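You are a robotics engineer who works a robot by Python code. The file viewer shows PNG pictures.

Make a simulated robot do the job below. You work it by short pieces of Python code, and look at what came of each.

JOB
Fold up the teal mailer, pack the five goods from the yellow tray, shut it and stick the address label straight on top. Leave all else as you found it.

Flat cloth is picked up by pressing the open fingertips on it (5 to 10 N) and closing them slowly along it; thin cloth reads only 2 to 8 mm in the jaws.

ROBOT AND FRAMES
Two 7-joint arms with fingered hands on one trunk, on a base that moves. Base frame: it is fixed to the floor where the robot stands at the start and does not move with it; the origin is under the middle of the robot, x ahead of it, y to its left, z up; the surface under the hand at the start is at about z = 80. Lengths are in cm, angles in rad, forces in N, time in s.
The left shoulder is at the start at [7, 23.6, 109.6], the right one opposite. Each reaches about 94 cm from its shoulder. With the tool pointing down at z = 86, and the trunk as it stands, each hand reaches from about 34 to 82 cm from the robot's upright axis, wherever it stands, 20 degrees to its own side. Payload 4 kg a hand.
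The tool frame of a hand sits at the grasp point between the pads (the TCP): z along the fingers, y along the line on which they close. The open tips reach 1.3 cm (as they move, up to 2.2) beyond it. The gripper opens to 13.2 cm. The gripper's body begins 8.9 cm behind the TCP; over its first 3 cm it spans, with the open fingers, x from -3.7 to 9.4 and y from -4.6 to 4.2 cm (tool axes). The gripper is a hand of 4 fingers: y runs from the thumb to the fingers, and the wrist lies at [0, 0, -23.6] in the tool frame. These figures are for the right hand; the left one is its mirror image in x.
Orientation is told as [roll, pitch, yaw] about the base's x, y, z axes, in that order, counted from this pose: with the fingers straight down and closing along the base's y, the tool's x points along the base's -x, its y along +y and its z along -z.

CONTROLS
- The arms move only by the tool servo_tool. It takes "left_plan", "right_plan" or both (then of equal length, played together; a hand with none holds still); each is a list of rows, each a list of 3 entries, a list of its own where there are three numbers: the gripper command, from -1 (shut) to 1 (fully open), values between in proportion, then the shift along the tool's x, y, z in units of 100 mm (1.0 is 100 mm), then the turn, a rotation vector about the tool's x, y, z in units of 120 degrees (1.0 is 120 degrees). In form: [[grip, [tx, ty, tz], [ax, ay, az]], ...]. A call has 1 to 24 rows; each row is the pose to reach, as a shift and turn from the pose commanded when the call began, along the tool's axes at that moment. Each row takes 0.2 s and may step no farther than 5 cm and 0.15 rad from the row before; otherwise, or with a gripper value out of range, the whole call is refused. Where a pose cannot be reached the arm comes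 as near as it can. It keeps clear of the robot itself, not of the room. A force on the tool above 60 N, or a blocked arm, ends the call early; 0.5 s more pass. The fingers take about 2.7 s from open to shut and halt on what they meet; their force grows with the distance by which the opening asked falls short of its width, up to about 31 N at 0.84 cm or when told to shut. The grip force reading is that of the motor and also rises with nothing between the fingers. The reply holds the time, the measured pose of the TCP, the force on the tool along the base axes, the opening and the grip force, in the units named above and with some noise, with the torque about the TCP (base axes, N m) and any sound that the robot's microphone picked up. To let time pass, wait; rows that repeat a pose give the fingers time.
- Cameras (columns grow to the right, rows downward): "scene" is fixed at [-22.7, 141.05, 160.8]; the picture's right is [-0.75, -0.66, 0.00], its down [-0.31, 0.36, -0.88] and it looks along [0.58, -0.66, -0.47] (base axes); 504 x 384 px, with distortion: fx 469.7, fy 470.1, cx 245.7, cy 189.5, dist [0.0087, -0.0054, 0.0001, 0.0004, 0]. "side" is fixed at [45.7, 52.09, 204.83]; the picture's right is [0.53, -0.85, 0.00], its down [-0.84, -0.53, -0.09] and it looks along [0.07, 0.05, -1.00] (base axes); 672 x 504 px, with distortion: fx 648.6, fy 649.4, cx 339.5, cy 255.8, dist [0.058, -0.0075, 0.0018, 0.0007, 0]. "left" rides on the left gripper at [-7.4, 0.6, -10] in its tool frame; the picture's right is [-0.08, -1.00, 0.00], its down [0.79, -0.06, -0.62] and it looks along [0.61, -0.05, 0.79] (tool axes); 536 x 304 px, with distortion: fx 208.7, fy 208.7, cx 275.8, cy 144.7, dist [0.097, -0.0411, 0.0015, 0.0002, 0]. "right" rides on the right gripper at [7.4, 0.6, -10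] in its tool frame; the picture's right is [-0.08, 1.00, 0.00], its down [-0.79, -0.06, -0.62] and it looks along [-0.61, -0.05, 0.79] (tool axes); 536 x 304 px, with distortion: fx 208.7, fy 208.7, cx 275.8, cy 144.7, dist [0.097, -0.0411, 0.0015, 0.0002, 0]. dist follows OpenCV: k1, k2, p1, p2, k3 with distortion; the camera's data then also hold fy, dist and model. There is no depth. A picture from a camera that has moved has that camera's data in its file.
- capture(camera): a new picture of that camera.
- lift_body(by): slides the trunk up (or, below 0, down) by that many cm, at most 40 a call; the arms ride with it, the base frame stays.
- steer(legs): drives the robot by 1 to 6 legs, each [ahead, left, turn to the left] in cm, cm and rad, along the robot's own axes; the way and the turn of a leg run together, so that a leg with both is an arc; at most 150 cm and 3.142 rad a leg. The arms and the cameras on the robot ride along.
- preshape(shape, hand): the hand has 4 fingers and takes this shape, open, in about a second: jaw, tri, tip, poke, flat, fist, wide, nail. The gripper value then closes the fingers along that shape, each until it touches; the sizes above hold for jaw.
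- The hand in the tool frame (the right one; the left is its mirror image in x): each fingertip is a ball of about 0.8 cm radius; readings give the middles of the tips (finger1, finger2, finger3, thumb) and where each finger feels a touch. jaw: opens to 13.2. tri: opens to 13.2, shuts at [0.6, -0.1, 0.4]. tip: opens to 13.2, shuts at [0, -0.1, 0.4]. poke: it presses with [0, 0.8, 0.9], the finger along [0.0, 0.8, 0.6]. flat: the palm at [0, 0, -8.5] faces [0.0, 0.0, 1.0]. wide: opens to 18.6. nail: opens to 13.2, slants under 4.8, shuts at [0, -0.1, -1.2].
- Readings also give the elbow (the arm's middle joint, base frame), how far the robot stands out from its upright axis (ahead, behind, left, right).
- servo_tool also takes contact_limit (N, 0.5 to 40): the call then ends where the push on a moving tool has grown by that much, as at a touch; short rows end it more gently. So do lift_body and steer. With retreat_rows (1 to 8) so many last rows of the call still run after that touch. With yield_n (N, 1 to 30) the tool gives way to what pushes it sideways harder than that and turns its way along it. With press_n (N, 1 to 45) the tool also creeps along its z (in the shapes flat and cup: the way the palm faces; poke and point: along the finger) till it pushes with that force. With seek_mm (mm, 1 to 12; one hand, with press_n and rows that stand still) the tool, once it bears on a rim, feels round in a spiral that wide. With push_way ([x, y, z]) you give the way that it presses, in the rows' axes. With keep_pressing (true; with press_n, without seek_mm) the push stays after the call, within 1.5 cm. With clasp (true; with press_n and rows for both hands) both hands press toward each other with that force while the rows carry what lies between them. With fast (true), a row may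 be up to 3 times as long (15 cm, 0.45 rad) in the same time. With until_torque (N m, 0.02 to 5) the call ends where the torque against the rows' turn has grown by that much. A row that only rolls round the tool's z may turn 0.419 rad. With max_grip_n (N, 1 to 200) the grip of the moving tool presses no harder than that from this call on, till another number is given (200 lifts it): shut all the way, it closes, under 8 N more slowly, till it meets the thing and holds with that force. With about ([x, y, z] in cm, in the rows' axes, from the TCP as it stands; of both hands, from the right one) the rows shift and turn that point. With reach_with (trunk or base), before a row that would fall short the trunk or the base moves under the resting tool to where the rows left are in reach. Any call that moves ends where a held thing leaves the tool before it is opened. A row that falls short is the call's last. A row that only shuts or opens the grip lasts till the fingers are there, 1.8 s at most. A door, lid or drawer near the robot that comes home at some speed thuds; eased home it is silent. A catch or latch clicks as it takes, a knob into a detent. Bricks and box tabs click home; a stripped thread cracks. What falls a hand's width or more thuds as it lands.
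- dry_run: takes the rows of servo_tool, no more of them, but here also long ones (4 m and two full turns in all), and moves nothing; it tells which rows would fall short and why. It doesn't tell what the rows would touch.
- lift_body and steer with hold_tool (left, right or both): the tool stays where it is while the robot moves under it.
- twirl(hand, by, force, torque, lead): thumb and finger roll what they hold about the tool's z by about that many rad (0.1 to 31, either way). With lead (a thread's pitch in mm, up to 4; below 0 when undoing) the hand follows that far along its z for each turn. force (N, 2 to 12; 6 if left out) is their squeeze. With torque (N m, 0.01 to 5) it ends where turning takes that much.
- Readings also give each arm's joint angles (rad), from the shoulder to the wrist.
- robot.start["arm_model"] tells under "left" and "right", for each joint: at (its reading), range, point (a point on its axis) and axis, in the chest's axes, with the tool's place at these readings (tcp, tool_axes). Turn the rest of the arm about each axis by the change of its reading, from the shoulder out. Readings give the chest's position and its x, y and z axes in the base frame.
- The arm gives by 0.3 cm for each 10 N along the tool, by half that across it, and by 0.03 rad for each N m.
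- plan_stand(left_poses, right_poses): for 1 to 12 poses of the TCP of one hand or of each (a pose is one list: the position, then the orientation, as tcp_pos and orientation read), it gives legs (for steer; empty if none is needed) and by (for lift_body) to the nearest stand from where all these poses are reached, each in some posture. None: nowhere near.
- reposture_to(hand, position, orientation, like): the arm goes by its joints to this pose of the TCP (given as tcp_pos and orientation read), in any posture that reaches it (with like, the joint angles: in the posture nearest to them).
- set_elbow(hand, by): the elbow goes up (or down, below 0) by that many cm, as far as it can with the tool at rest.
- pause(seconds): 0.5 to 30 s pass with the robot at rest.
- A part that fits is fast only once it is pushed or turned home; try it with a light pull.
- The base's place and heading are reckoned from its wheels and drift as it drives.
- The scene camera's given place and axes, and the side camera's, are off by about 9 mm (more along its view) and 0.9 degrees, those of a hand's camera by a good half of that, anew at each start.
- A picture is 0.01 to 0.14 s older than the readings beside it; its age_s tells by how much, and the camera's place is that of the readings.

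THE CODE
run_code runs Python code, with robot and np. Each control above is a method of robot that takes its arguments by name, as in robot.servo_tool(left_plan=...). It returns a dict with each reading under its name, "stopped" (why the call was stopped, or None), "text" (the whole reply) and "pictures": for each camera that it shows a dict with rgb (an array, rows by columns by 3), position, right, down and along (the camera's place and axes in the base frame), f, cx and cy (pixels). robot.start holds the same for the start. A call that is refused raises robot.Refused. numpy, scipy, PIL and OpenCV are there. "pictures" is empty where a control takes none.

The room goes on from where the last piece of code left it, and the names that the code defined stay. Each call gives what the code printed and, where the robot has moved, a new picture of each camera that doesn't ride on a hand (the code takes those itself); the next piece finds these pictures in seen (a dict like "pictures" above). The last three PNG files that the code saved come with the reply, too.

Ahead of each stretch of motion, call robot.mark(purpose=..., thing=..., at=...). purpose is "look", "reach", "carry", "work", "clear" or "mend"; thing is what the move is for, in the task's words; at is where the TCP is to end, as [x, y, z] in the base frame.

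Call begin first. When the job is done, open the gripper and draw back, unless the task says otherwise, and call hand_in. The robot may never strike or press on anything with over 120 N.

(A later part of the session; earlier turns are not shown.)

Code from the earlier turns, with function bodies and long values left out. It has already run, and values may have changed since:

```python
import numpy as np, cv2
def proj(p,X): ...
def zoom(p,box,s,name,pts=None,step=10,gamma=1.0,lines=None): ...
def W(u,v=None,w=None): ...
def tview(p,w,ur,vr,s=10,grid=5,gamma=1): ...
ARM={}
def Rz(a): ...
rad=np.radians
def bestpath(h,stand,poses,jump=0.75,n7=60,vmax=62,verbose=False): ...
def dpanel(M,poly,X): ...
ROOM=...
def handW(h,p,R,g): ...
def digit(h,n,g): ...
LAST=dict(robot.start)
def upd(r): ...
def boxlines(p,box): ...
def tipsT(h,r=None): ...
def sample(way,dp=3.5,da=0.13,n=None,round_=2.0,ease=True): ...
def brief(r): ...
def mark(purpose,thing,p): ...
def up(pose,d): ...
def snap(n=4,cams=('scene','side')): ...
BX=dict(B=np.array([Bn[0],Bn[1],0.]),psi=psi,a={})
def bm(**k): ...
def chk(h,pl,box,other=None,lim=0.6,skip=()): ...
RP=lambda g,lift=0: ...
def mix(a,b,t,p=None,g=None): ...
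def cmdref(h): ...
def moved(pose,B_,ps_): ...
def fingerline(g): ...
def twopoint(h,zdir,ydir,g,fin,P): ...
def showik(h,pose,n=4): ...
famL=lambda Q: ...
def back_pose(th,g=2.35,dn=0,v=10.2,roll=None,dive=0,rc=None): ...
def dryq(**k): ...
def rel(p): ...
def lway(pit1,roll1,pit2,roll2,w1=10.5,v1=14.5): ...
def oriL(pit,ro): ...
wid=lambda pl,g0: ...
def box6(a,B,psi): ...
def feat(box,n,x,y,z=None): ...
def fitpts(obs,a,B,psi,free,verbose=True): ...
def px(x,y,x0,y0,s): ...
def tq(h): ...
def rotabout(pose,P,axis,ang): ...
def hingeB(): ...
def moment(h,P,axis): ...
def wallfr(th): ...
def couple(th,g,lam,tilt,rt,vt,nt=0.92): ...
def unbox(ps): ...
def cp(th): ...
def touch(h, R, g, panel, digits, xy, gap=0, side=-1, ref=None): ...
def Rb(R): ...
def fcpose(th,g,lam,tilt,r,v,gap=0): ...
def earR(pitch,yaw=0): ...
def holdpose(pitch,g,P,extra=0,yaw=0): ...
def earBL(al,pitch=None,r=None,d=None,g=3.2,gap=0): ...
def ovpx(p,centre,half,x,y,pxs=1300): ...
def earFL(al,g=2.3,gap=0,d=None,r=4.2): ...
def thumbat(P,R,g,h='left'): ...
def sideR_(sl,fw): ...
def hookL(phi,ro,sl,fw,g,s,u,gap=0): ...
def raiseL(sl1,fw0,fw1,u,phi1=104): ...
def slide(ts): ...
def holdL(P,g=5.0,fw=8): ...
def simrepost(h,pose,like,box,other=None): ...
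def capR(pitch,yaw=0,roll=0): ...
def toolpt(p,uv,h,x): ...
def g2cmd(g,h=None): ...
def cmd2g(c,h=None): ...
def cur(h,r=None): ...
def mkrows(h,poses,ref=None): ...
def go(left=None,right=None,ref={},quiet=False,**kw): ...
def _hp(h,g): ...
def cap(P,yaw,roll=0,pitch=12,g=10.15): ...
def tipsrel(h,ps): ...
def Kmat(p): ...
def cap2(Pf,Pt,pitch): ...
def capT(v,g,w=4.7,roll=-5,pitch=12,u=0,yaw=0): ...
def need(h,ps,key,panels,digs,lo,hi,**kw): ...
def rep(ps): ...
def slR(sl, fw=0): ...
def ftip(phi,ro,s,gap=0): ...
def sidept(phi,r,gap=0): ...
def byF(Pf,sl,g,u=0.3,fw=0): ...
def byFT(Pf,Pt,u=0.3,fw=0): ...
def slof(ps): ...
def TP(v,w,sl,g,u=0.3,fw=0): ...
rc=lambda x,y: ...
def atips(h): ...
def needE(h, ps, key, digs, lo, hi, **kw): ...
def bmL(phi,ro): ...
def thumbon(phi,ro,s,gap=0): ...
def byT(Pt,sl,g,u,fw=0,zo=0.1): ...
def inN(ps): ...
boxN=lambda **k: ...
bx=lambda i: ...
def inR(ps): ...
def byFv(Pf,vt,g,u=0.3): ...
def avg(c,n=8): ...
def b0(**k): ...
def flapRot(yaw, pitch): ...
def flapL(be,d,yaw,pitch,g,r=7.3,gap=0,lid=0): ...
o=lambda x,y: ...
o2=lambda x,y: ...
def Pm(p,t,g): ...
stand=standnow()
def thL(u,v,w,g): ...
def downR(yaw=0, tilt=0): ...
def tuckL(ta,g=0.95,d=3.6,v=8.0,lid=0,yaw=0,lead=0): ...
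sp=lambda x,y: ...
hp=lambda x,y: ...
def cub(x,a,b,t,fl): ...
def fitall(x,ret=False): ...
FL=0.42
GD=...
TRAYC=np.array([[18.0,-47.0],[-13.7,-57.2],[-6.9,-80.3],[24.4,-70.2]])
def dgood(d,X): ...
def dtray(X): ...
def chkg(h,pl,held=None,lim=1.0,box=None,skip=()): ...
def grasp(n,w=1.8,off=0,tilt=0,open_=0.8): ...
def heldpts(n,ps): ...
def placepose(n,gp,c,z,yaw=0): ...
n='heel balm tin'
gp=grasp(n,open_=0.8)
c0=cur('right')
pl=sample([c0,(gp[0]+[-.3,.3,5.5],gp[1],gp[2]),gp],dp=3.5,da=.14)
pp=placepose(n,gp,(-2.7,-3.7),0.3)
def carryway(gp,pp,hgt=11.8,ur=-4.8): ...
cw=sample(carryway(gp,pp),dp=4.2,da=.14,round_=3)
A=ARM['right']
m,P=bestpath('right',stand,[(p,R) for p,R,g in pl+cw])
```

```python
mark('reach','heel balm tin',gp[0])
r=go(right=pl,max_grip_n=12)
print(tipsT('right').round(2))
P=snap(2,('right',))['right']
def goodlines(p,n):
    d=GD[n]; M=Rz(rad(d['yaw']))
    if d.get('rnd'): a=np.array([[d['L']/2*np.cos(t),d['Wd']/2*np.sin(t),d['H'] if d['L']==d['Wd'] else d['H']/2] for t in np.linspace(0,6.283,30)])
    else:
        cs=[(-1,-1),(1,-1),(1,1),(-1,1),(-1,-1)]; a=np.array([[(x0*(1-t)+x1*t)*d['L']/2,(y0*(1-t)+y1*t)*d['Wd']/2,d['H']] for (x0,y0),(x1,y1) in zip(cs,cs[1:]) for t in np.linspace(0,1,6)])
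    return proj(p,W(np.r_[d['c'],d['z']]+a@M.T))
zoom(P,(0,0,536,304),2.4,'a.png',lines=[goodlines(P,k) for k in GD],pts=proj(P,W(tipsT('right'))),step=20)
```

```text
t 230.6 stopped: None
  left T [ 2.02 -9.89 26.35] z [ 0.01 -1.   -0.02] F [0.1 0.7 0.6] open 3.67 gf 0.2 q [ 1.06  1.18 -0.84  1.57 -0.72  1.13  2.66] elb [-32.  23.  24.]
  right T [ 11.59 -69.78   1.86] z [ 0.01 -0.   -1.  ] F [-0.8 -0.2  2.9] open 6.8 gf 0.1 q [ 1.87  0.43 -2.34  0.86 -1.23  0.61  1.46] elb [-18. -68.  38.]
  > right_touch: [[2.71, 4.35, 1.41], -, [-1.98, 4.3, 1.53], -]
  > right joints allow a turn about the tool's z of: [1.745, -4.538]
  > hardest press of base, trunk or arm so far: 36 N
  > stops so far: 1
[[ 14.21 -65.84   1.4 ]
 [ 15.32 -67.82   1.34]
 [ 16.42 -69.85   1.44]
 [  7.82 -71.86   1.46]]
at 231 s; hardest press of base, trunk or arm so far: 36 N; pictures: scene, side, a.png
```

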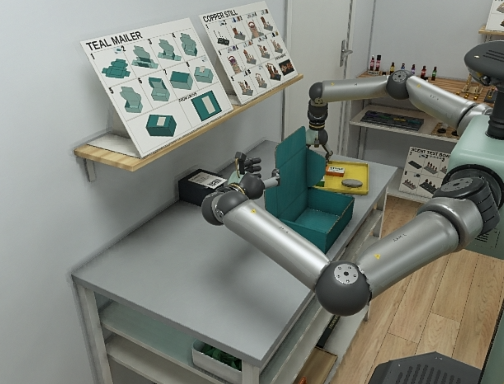

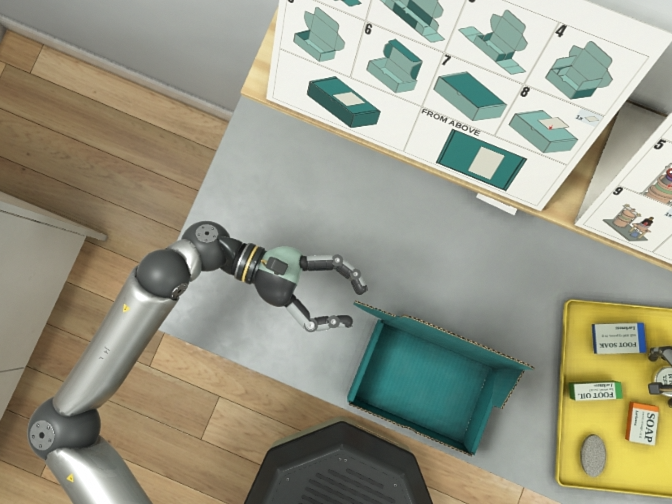

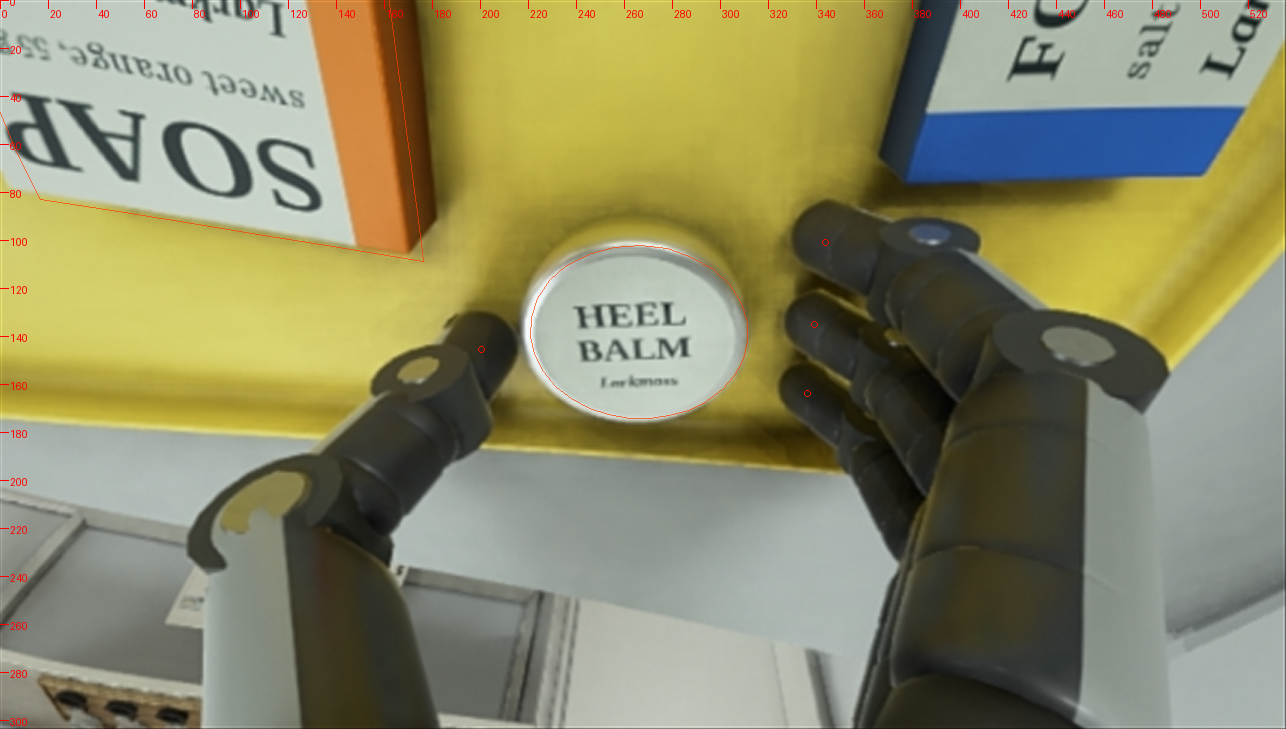

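```python
c0=cur('right')
r=go(right=[(c0[0],c0[1],0.8)],max_grip_n=12)
print(tipsT('right').round(2))
P=snap(2,('right',))['right']
zoom(P,(140,40,400,220),4,'a.png',pts=proj(P,W(tipsT('right'))),step=20)
```

```text
t 231.5 stopped: None
  left T [ 1.99 -9.86 26.36] z [ 0.   -1.   -0.02] F [-1.5  0.4 -0.3] open 3.67 gf 0.1 q [ 1.06  1.18 -0.84  1.57 -0.72  1.13  2.66] elb [-31.  23.  24.]
  right T [ 11.64 -69.79   1.88] z [ 0. -0. -1.] F [0.4 0.3 3.9] open 5.22 gf 0.0 q [ 1.87  0.43 -2.34  0.86 -1.24  0.62  1.46] elb [-18. -68.  38.]
  > left_mean force: [0.03, 0.12, -0.2]
  > right_mean force: [0.06, 0.46, 3.91]
  > right_touch: [[2.49, 3.4, 1.37], [0.24, 2.91, 0.89], [-1.86, 3.48, 1.53], [0.24, -3.68, 1.15]]
  > right joints allow a turn about the tool's z of: [1.745, -4.538]
  > hardest press of base, trunk or arm so far: 36 N
  > stops so far: 1
[[ 13.51 -66.16   1.31]
 [ 14.6  -68.26   1.43]
 [ 15.68 -70.29   1.37]
 [  8.46 -71.57   1.46]]
at 231 s; hardest press of base, trunk or arm so far: 36 N; pictures: scene, side, a.png
```

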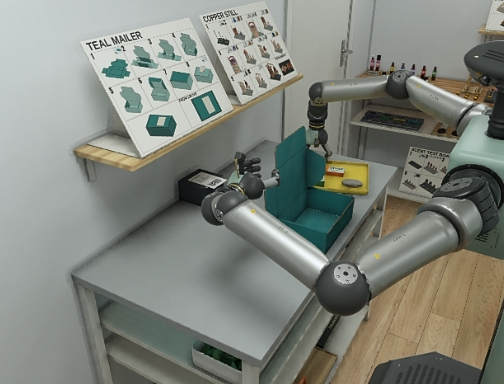

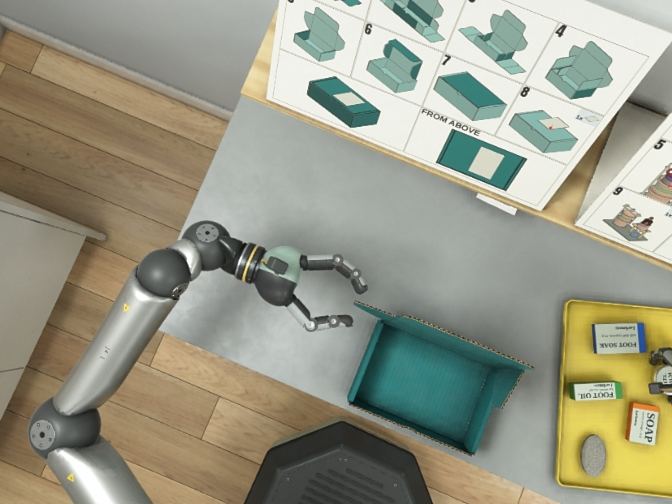

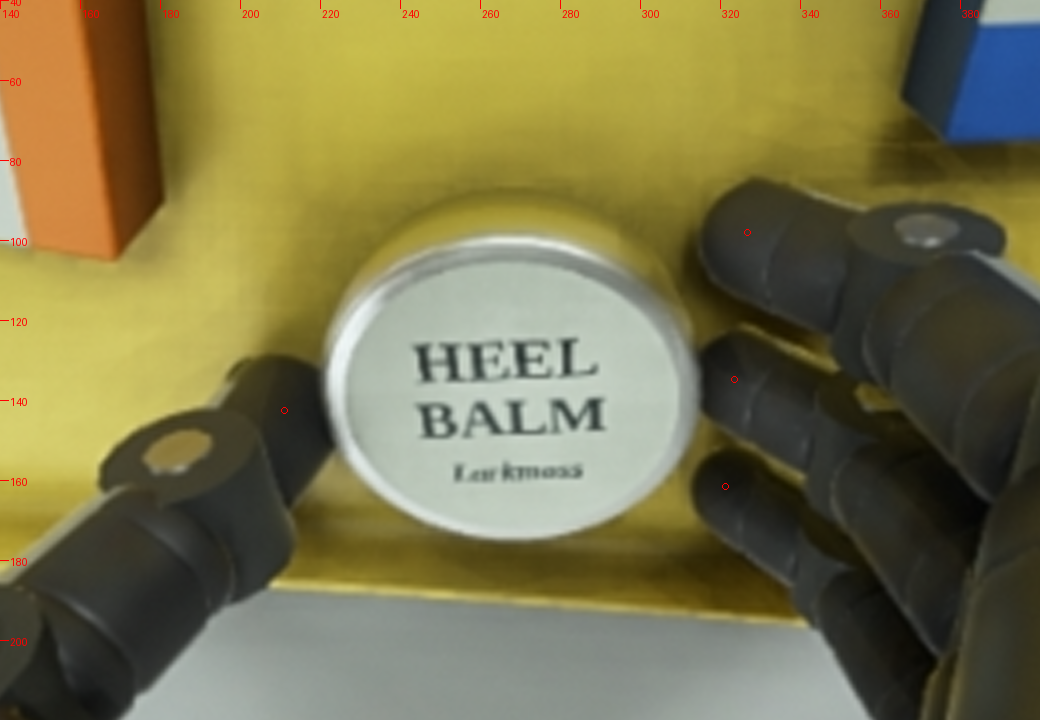

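```python
r=upd(robot.pause(0.5)); brief(r); print(tipsT('right').round(2))
```

```text
Traceback (most recent call last):
  File "code182", line 1, in <module>
    r=upd(robot.pause(0.5)); brief(r); print(tipsT('right').round(2))
          ~~~~~~~~~~~^^^^^
TypeError: Robot.__getattr__.<locals>.call() takes 0 positional arguments but 1 was given
at 231 s; hardest press of base, trunk or arm so far: 36 N; pictures: none, as the robot has not moved
```

```python
r=upd(robot.pause(seconds=0.5)); brief(r); print(tipsT('right').round(2))
```

```text
t 232.0 stopped: None
  left T [ 2.01 -9.84 26.35] z [ 0.   -1.   -0.02] F [ 0.8 -0.2  0. ] open 3.67 gf 0.0 q [ 1.06  1.18 -0.85  1.57 -0.72  1.13  2.66] elb [-31.  23.  24.]
  right T [ 11.71 -69.78   1.95] z [ 0. -0. -1.] F [1.6 0.7 4. ] open 4.8 gf 0.1 q [ 1.87  0.43 -2.34  0.86 -1.24  0.62  1.46] elb [-18. -68.  38.]
  > left_mean force: [0.07, -0.07, -0.2]
  > right_mean force: [0.06, 0.12, 4.61]
  > right_touch: [[2.29, 2.61, 1.29], -, [-1.96, 2.53, 1.49], [0.19, -3.7, 1.19]]
  > hardest press of base, trunk or arm so far: 36 N
  > stops so far: 1
[[ 13.09 -66.4    1.48]
 [ 14.78 -68.13   1.46]
 [ 15.15 -70.53   1.42]
 [  8.52 -71.56   1.53]]
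at 232 s; hardest press of base, trunk or arm so far: 36 N; pictures: scene, side
```

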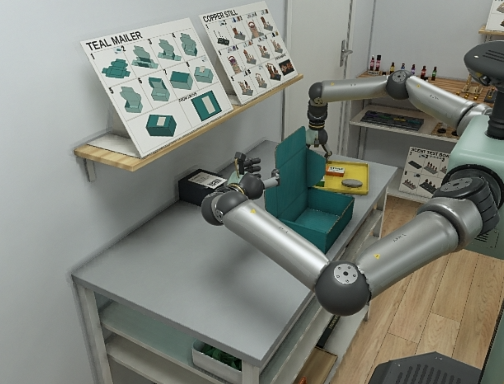

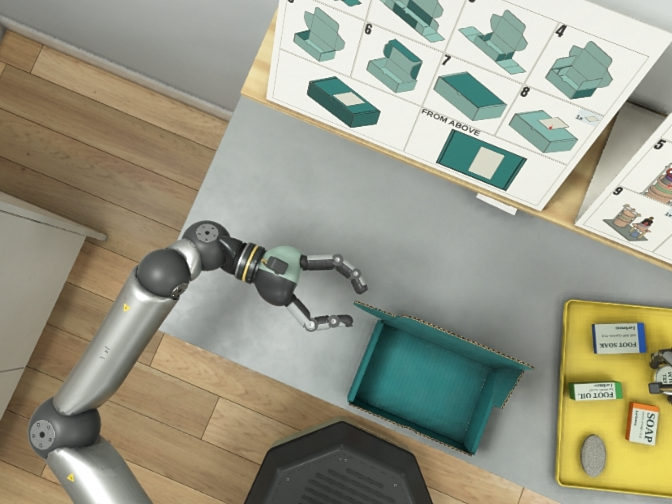

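```python
r=upd(robot.pause(seconds=0.5)); brief(r); print(tipsT('right').round(2)); print(r['text'])
P=snap(2,('right',))['right']
zoom(P,(140,40,400,220),4,'a.png',pts=proj(P,W(tipsT('right'))),step=20)
```

```text
t 232.5 stopped: None
  left T [ 1.99 -9.85 26.36] z [ 0.01 -1.   -0.02] F [ 0.2 -0.1  0.6] open 3.67 gf 0.1 q [ 1.06  1.18 -0.84  1.57 -0.72  1.13  2.66] elb [-31.  23.  24.]
  right T [ 11.57 -69.71   1.87] z [ 0.01 -0.   -1.  ] F [ 2.  -0.3  4.3] open 4.65 gf 6.8 q [ 1.87  0.43 -2.34  0.86 -1.24  0.61  1.47] elb [-18. -69.  37.]
  > left_mean force: [0.05, 0.12, -0.31]
  > right_mean force: [1.17, -0.1, 4.22]
  > right_touch: [[2.41, 2.59, 1.23], -, [-2.15, 2.03, 1.32], [0.25, -3.15, 0.75]]
  > hardest press of base, trunk or arm so far: 36 N
  > stops so far: 1
[[ 12.95 -66.32   1.4 ]
 [ 14.65 -68.06   1.39]
 [ 14.55 -70.73   1.29]
 [  8.38 -71.49   1.44]]
clock: 232.5
left_tcp_pos: [48.24, 50.82, 106.36]
left_orientation: [-0.923, -1.531, -0.467]
left_force: [0.2, -0.1, 0.6]
left_mean force: [0.05, 0.12, -0.31]
left_torque: [0.0, 0.0, -0.01]
left_grip_width: 3.67
left_gripper_force: 0.1
left_shape: jaw
left_fingertips: [[-2.35, 2.59, 0.46], [-0.01, 2.54, 0.48], [2.22, 2.57, 0.5], [-0.02, -2.71, 0.31]]
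left_joint angles: [1.061, 1.182, -0.845, 1.571, -0.721, 1.127, 2.665]
left_elbow: [9.48, 77.78, 104.12]
right_tcp_pos: [68.11, -6.45, 81.87]
right_orientation: [0.005, -0.005, -0.903]
right_force: [2.0, 0.1, 4.3]
right_mean force: [1.17, -0.1, 4.22]
right_torque: [0.0, -0.09, 0.02]
right_grip_width: 4.65
right_gripper_force: 6.8
right_shape: wide
right_fingertips: [[2.33, 2.82, 0.47], [0.0, 3.49, 0.5], [-2.31, 2.14, 0.6], [-0.06, -3.65, 0.41]]
right_touch: [[2.41, 2.59, 1.23], -, [-2.15, 2.03, 1.32], [0.25, -3.15, 0.75]]
right_joint angles: [1.873, 0.433, -2.34, 0.864, -1.236, 0.613, 1.466]
right_elbow: [38.42, -10.49, 117.47]
trunk travel left (down, up): [-57.7, 36.3]
robot x, y, heading: [-4.05, 20.39, 0.13]
stands out: [75.3, 28.8, 62.2, 43.8]
chest position: [-4.1, 20.63, 110.07]
chest axes: [[0.9914, 0.131, -0.0036], [-0.131, 0.9914, -0.0009], [0.0035, 0.0014, 1.0]]
hardest press of base, trunk or arm so far: 36 N
stops so far: 1
at 232 s; hardest press of base, trunk or arm so far: 36 N; pictures: scene, side, a.png
```

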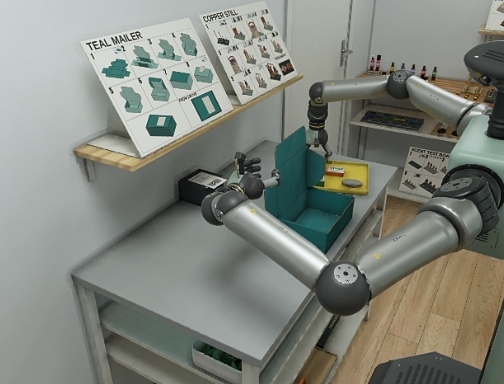

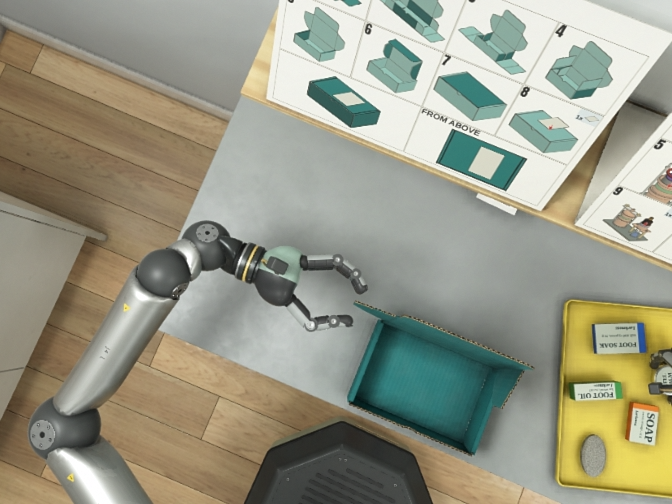

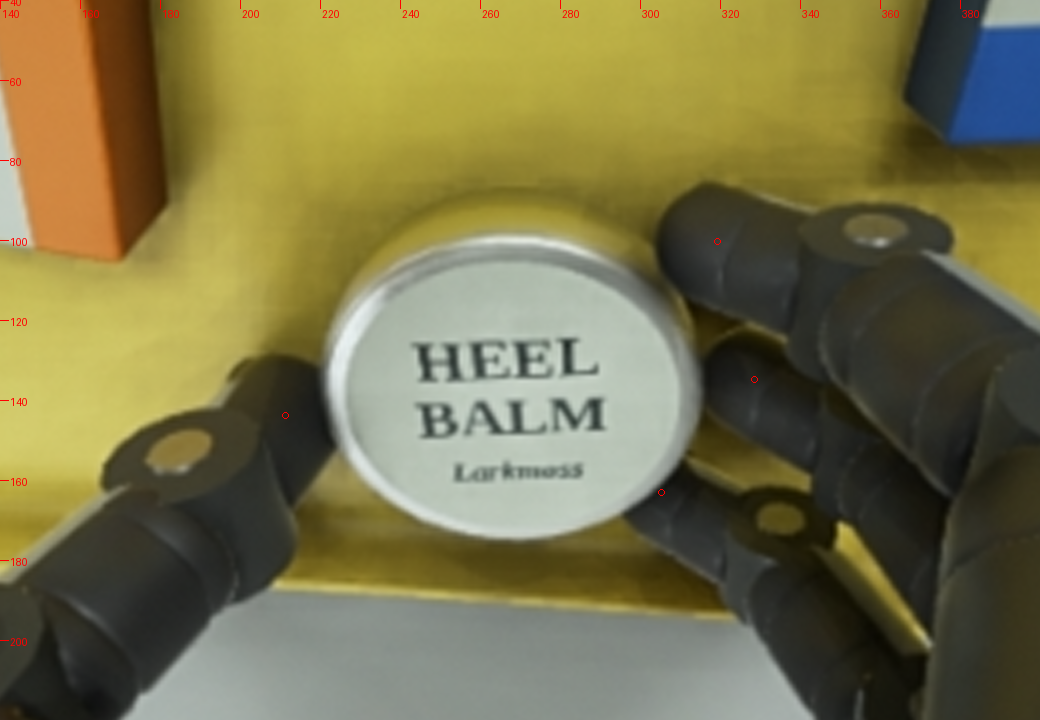

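```python
n='heel balm tin'; gp=cur('right'); gp=(gp[0],gp[1],0.8)
pp=(rel([-2.5,-3.7,1.72]),downR(0,0),0.8)
def carry(gp,pp,**k):
    way=carryway(gp,pp,**k); way[0]=up(way[0],0.9)
    return [up(gp,0.25),up(gp,0.9)]+sample(way,dp=4.2,da=.14,round_=3)
cw=carry(gp,pp); cw=cw[:-1]+[up(pp,0.6),pp]
chkg('right',[(p,R,3.5) for p,R,g in cw],held=heldpts(n,gp))
mark('carry',n,pp[0])
r=go(right=cw)
print(atips('right'))
P=snap(2,('right',))['right']
zoom(P,(0,0,536,304),2.4,'a.png',lines=boxlines(P,bm()),pts=proj(P,W(tipsT('right'))),step=20)
```

```text
goods: [(0.0, 18, 'HELD', 'floor'), (0.8, 1, 'HELD', 'tray')]
right 19 rows; near: [(0.2, 18, 'fcT', 'floor'), (0.2, 18, 'fmT', 'floor'), (0.2, 18, 'foT', 'floor'), (0.3, 18, 'thT', 'floor'), (0.4, 18, 'fcT', 'table'), (0.4, 18, 'fmT', 'table'), (0.4, 18, 'foT', 'table'), (0.5, 18, 'thT', 'table'), (0.8, 18, 'fc', 'floor'), (0.8, 18, 'fm', 'floor')]
t 236.8 stopped: None
  left T [ 2.03 -9.82 26.33] z [ 0.   -1.   -0.02] F [-0.1  0.5 -0.2] open 3.67 gf 0.1 q [ 1.07  1.18 -0.84  1.57 -0.72  1.13  2.67] elb [-31.  23.  24.]
  right T [ -8.91 -31.51   1.61] z [-0.01 -0.   -1.  ] F [ 0.5 -0.2 -1.6] open 4.43 gf 11.8 q [ 2.04  0.11 -2.02  1.82 -1.08  0.36  1.64] elb [-18. -57.  44.]
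  > right_touch: [[1.88, 2.15, 0.46], [0.09, 2.68, 0.54], [-1.93, 1.62, 0.51], [0.04, -2.74, 0.53]]
  > right joints allow a turn about the tool's z of: [1.396, -4.887]
  > hardest press of base, trunk or arm so far: 36 N
  > stops so far: 1
[[-4.82, -0.95, 1.13], [-2.49, -0.51, 1.17], [-0.12, -1.71, 1.1], [-2.48, -7.09, 1.26]]
at 237 s; hardest press of base, trunk or arm so far: 36 N; pictures: scene, side, a.png
```

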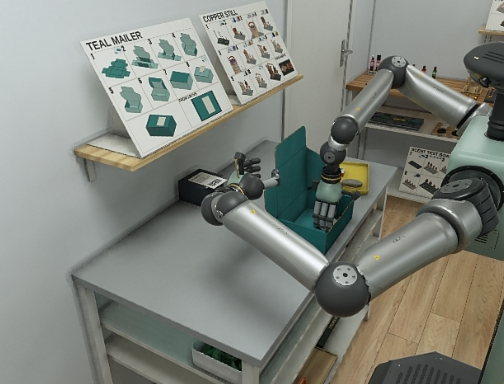

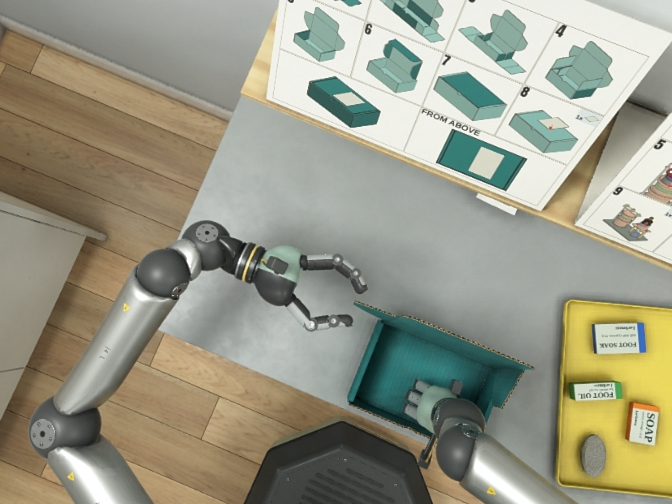

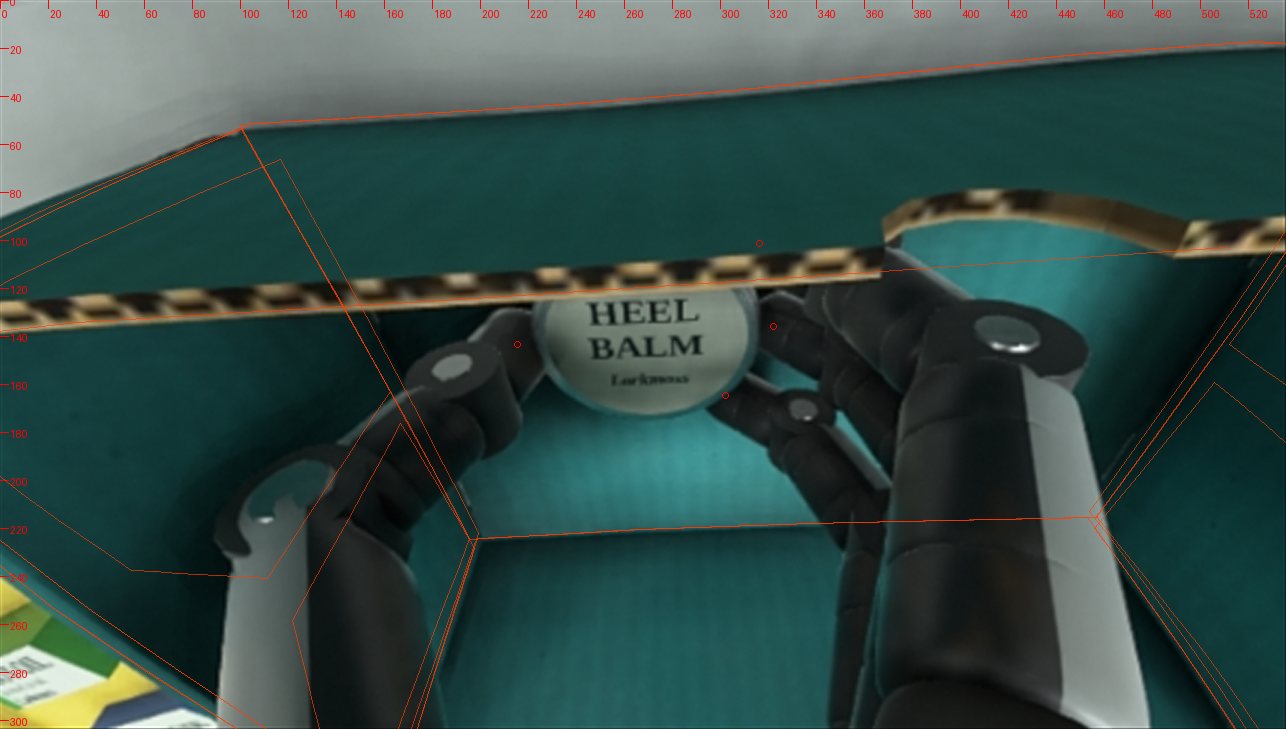

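```python
c0=cur('right'); GD['heel balm tin'].update(c=rel([-2.85,-3.8,0])[:2],z=0.22,yaw=0)
for k in ('soap','foot soak','foot oil','pumice'): GD[k]['z']=0.55
mark('clear','heel balm tin',up(c0,8)[0])
o=(np.r_[c0[0][:2],1.58],downR(0,0),4.1)
r=go(right=[o]); print(atips('right'))
n='soap'; gp=grasp(n,w=2.15,off=-0.8,tilt=3,open_=0.75)
def reachway(o,gp,hgt=10.8,ur=-4.6):
    b=unbox(o)[0]
    return [o,(o[0]+[0,0,3],o[1],o[2]),(rel([min(b[0],ur+1.5),min(b[1],-3)-1.5,hgt]),o[1],o[2]),(rel([ur,-19,hgt]),o[1],gp[2]),(gp[0]+[-.3,.5,5.0],gp[1],gp[2]),gp]
pl=sample(reachway(o,gp),dp=4.2,da=.14,round_=3)
chkg('right',pl[1:],skip=(n,)); print(dryq(right=pl))
```

```text
t 237.4 stopped: None
  left T [ 2.02 -9.84 26.35] z [ 0.01 -1.   -0.02] F [ 0.9  1.  -0.6] open 3.67 gf 0.0 q [ 1.07  1.18 -0.84  1.57 -0.72  1.13  2.67] elb [-31.  23.  24.]
  right T [ -8.89 -31.54   1.63] z [ 0.  0. -1.] F [ 0.3 -0.1 -0.7] open 4.65 gf 0.0 q [ 2.04  0.12 -2.02  1.83 -1.08  0.35  1.65] elb [-18. -57.  44.]
  > right_touch: [[1.96, 2.34, 0.67], -, [-1.77, 1.68, 0.57], [0.13, -2.8, 0.54]]
  > right joints allow a turn about the tool's z of: [1.396, -4.887]
  > hardest press of base, trunk or arm so far: 36 N
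  > stops so far: 1
[[-4.76, -0.92, 1.1], [-2.39, -0.33, 1.06], [-0.15, -1.48, 1.12], [-2.46, -7.39, 1.18]]
  goods: []
right 13 rows; near: [(0.7, 12, 'fcT', 'table'), (0.9, 2, 'pod', 'dustR'), (0.9, 12, 'fmT', 'table'), (1.0, 12, 'foT', 'table'), (1.0, 12, 'thT', 'table')]
every row is in reach
at 238 s; hardest press of base, trunk or arm so far: 36 N; pictures: scene, side
```

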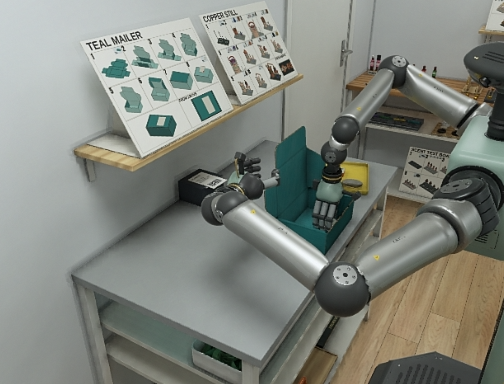

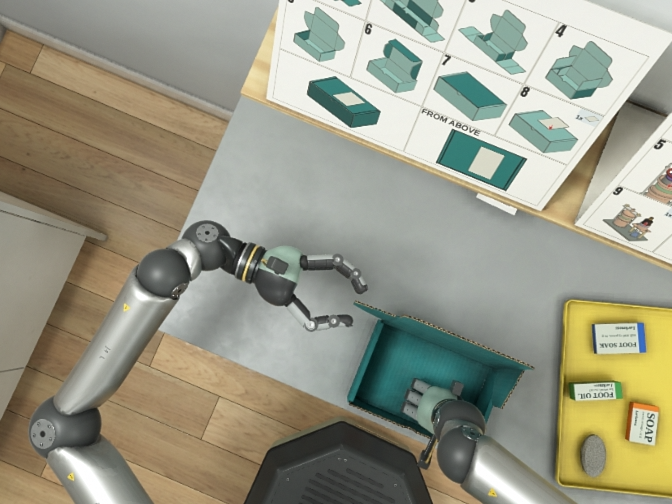

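```python
pl=[up(o,0.1)]+sample(reachway(up(o,0.1),gp,ur=-5.0),dp=4.2,da=.14,round_=3); pl=pl[:-1]+[up(gp,0.8),gp]
chkg('right',pl[2:],skip=(n,))
mark('reach','soap',gp[0])
r=go(right=pl)
print(tipsT('right').round(2))
def look(name='a.png',box=(0,0,536,304),s=2.4,lines=None):
    P=snap(2,('right',))['right']
    zoom(P,box,s,name,lines=[goodlines(P,k) for k in GD]+(boxlines(P,bm()) if lines else []),pts=proj(P,W(tipsT('right'))),step=20); return P
P=look()
PS=snap(3,('side',))['side']; im=tview(PS,1.5,(-18,8),(-44,-12),30); im.save('b.png')
```

```text
goods: []
right 14 rows; near: [(0.7, 13, 'fcT', 'table'), (0.9, 13, 'fmT', 'table'), (1.0, 13, 'foT', 'table'), (1.0, 13, 'thT', 'table')]
t 242.1 stopped: None
  left T [ 2.02 -9.9  26.35] z [ 0.01 -1.   -0.02] F [-0.6 -0.5 -0.1] open 3.67 gf 0.1 q [ 1.07  1.18 -0.84  1.57 -0.72  1.13  2.67] elb [-31.  23.  24.]
  right T [  1.51 -67.94   2.27] z [ 0.06  0.01 -1.  ] F [-0.3 -0.  -0.1] open 6.01 gf 0.0 q [ 2.09  0.79 -2.28  1.58 -1.18  0.33  0.48] elb [-27. -78.  41.]
  > right joints allow a turn about the tool's z of: [2.618, -3.491]
  > hardest press of base, trunk or arm so far: 36 N
  > stops so far: 1
[[ -1.55 -64.74   1.69]
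 [  0.72 -64.26   1.78]
 [  2.86 -63.81   1.85]
 [  2.34 -71.92   1.98]]
at 242 s; hardest press of base, trunk or arm so far: 36 N; pictures: scene, side, a.png, b.png
```

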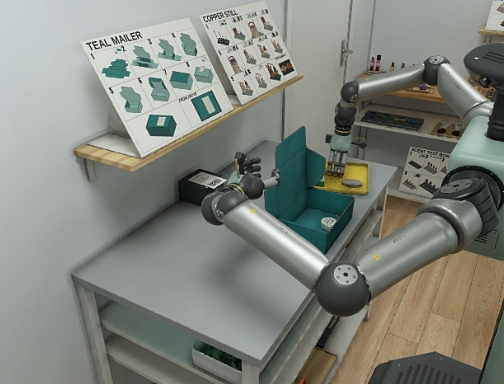

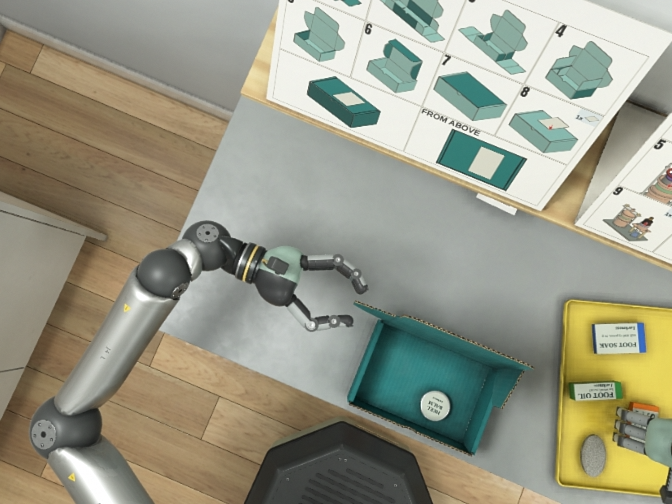

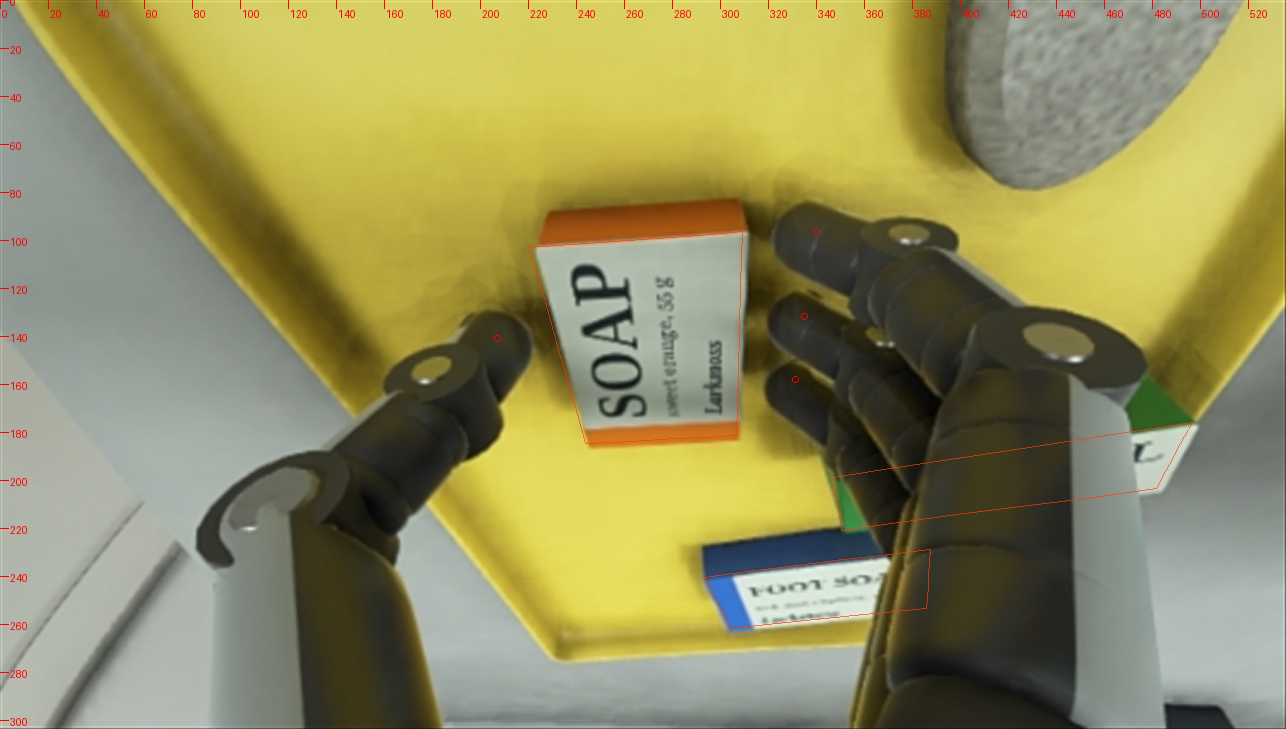

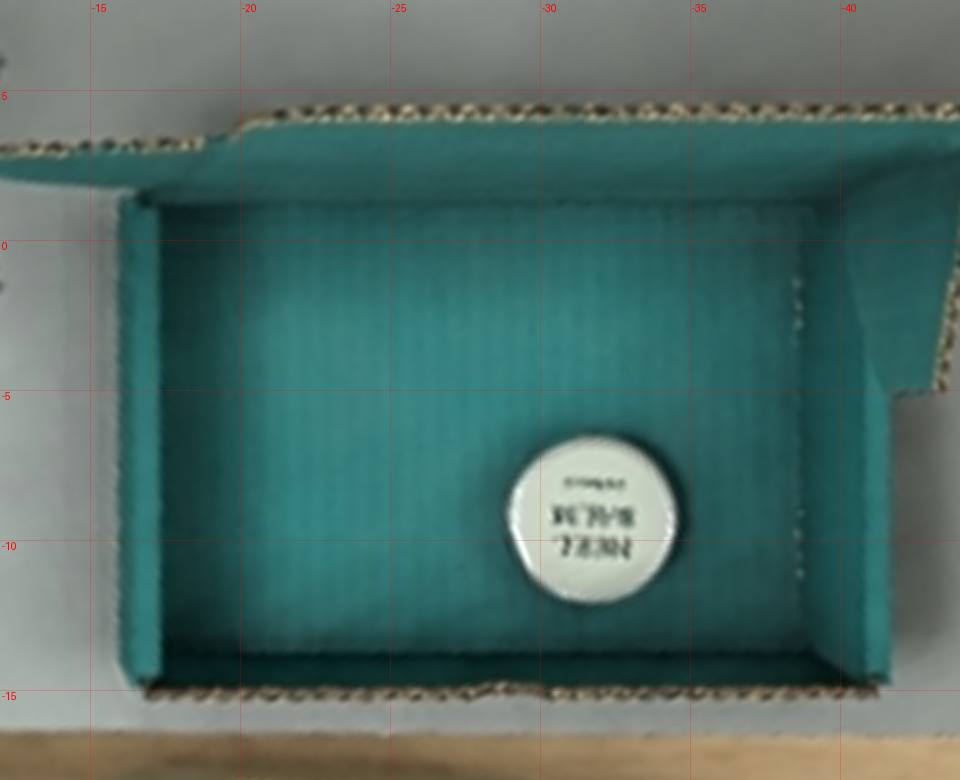

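```python
c0=cur('right'); q=up(c0,-0.22)
r=go(right=[q]+[(q[0],q[1],0.8)]*4,max_grip_n=12)
print(tipsT('right').round(2))
P=look(box=(140,40,400,220),s=4)
```

```text
t 243.9 stopped: None
  left T [ 2.01 -9.91 26.36] z [ 0.01 -1.   -0.02] F [-0.2 -0.5 -0.1] open 3.67 gf 0.1 q [ 1.07  1.18 -0.84  1.57 -0.72  1.13  2.67] elb [-31.  23.  24.]
  right T [  1.47 -67.95   2.26] z [ 0.06  0.01 -1.  ] F [-0.1  0.3  0. ] open 4.21 gf 11.5 q [ 2.09  0.79 -2.28  1.58 -1.18  0.33  0.48] elb [-27. -78.  41.]
  > left_mean force: [0.15, -0.14, -0.13]
  > right_mean force: [-0.3, 0.21, 0.28]
  > right_touch: [[2.27, 2.19, 0.43], [-0.03, 2.26, 0.55], [-2.35, 2.2, 0.55], [0.01, -2.41, 0.24]]
  > right joints allow a turn about the tool's z of: [2.618, -3.491]
  > hardest press of base, trunk or arm so far: 36 N
  > stops so far: 1
[[ -1.4  -65.69   1.57]
 [  0.89 -65.16   1.79]
 [  3.12 -64.67   1.89]
 [  2.22 -70.99   2.06]]
at 244 s; hardest press of base, trunk or arm so far: 36 N; pictures: scene, side, a.png
```

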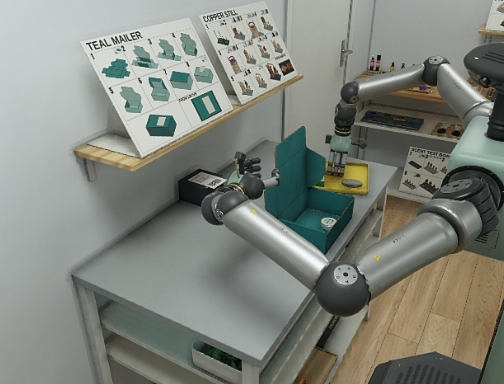

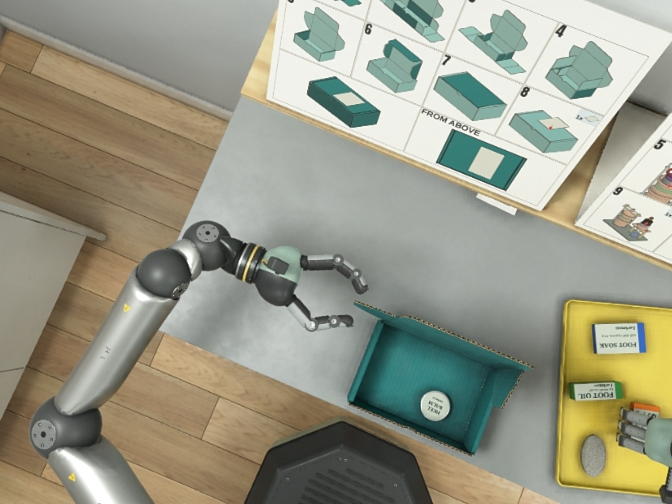

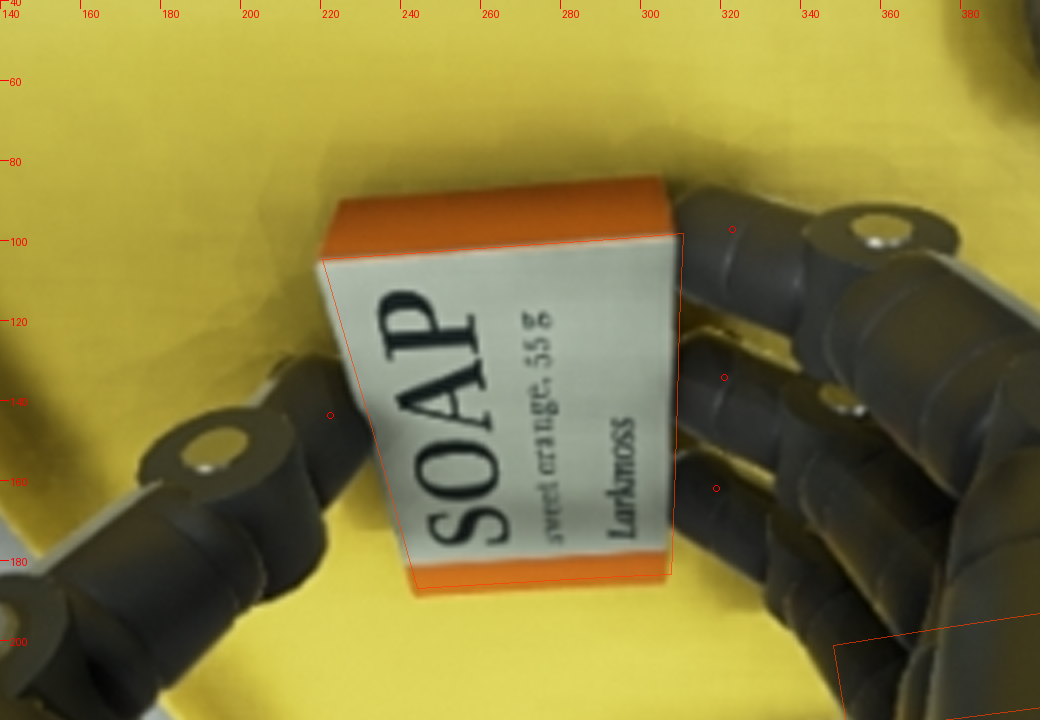

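```python
n='soap'; gp=cur('right'); gp=(gp[0],gp[1],0.8)
pp=placepose(n,gp,(3.75,-3.9),0.23)
print(unbox(pp)[0])
def carry2(gp,pp,hgt=11.8,ur=-5.0,vin=-2.5):
    g=0.8; b=unbox(pp)[0]; a=up(gp,0.7)
    way=[a,up(gp,4.5),(rel([ur,-19.5,hgt]),pp[1],g),(rel([ur,min(-7,b[1]-3),hgt]),pp[1],g),(rel([b[0]-.6,max(b[1],vin),hgt-4.5]),pp[1],g),up(pp,2.2),up(pp,0.6)]
    return [a]+sample(way,dp=4.2,da=.14,round_=3)+[pp]
cw=carry2(gp,pp,vin=-3.3)
chkg('right',[(p,R,3.1) for p,R,g in cw],held=heldpts(n,gp))
for q in cw: print(unbox(q)[0].round(1),end='')
print(dryq(right=cw))
```

```text
[ 2.868 -3.668  1.94 ]
  goods: [(0.0, 15, 'HELD', 'floor'), (0.4, 14, 'HELD', 'heel balm tin'), (0.4, 15, 'HELD', 'back')]
right 16 rows; near: [(0.3, 15, 'fcT', 'floor'), (0.4, 15, 'fmT', 'floor'), (0.5, 14, 'pod', 'lid'), (0.5, 15, 'fcT', 'table'), (0.5, 15, 'foT', 'floor'), (0.5, 15, 'thT', 'floor'), (0.6, 15, 'fmT', 'table'), (0.7, 15, 'thT', 'table'), (0.8, 15, 'foT', 'table'), (0.9, 15, 'fc', 'floor')]
[  7.9 -40.1   3. ][  7.9 -40.1   5. ][  6.2 -37.5   7.4][  4.1 -34.1   8.2][  2.  -30.7   9.1][ -0.1 -27.3   9.9][ -2.2 -23.9  10.7][ -4.2 -20.4  11.5][ -5.  -16.5  11.8][ -5.  -12.4  11.8][-4.8 -8.3 11.6][-2.3 -5.6 10.1][ 0.8 -4.1  8. ][ 2.7 -3.6  4.6][ 2.9 -3.7  2.5][ 2.9 -3.7  1.9]every row is in reach
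at 244 s; hardest press of base, trunk or arm so far: 36 N; pictures: scene, side
```

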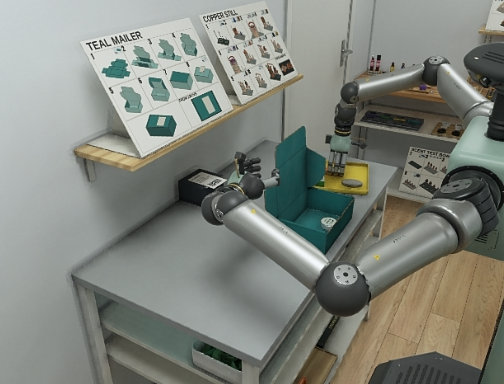

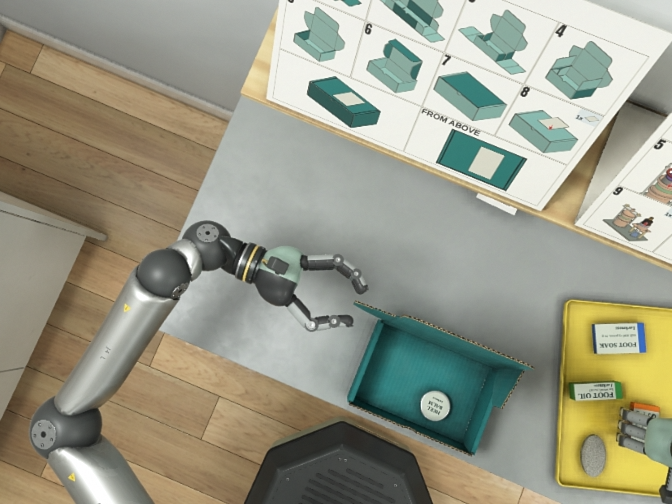

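```python
cw=cw[:-2]+[up(pp,1.3),up(pp,0.45),pp]
mark('carry',n,pp[0])
r=go(right=cw)
print(atips('right'))
GD[n].update(c=rel([3.75,-3.9,0])[:2],z=0.22,yaw=0)
P=look(lines=True)
```

```text
t 247.7 stopped: None
  left T [ 1.97 -9.85 26.36] z [ 0.   -1.   -0.02] F [-0.3 -0.2 -0.2] open 3.67 gf 0.0 q [ 1.07  1.18 -0.84  1.57 -0.72  1.13  2.67] elb [-31.  23.  24.]
  right T [ -3.51 -31.62   1.94] z [ 0.05  0.   -1.  ] F [-0.6 -0.7  2.2] open 4.17 gf 11.9 q [ 2.    0.1  -2.02  1.66 -1.12  0.33  1.51] elb [-17. -56.  43.]
  > right_touch: [[2.29, 2.08, 0.56], [-0.01, 2.17, 0.46], [-2.35, 2.22, 0.63], [-0.06, -2.43, 0.24]]
  > right joints allow a turn about the tool's z of: [1.571, -4.712]
  > hardest press of base, trunk or arm so far: 36 N
  > stops so far: 1
[[0.6, -0.96, 1.26], [2.95, -0.94, 1.47], [5.24, -0.95, 1.57], [2.98, -6.92, 1.73]]
at 248 s; hardest press of base, trunk or arm so far: 36 N; pictures: scene, side, a.png
```

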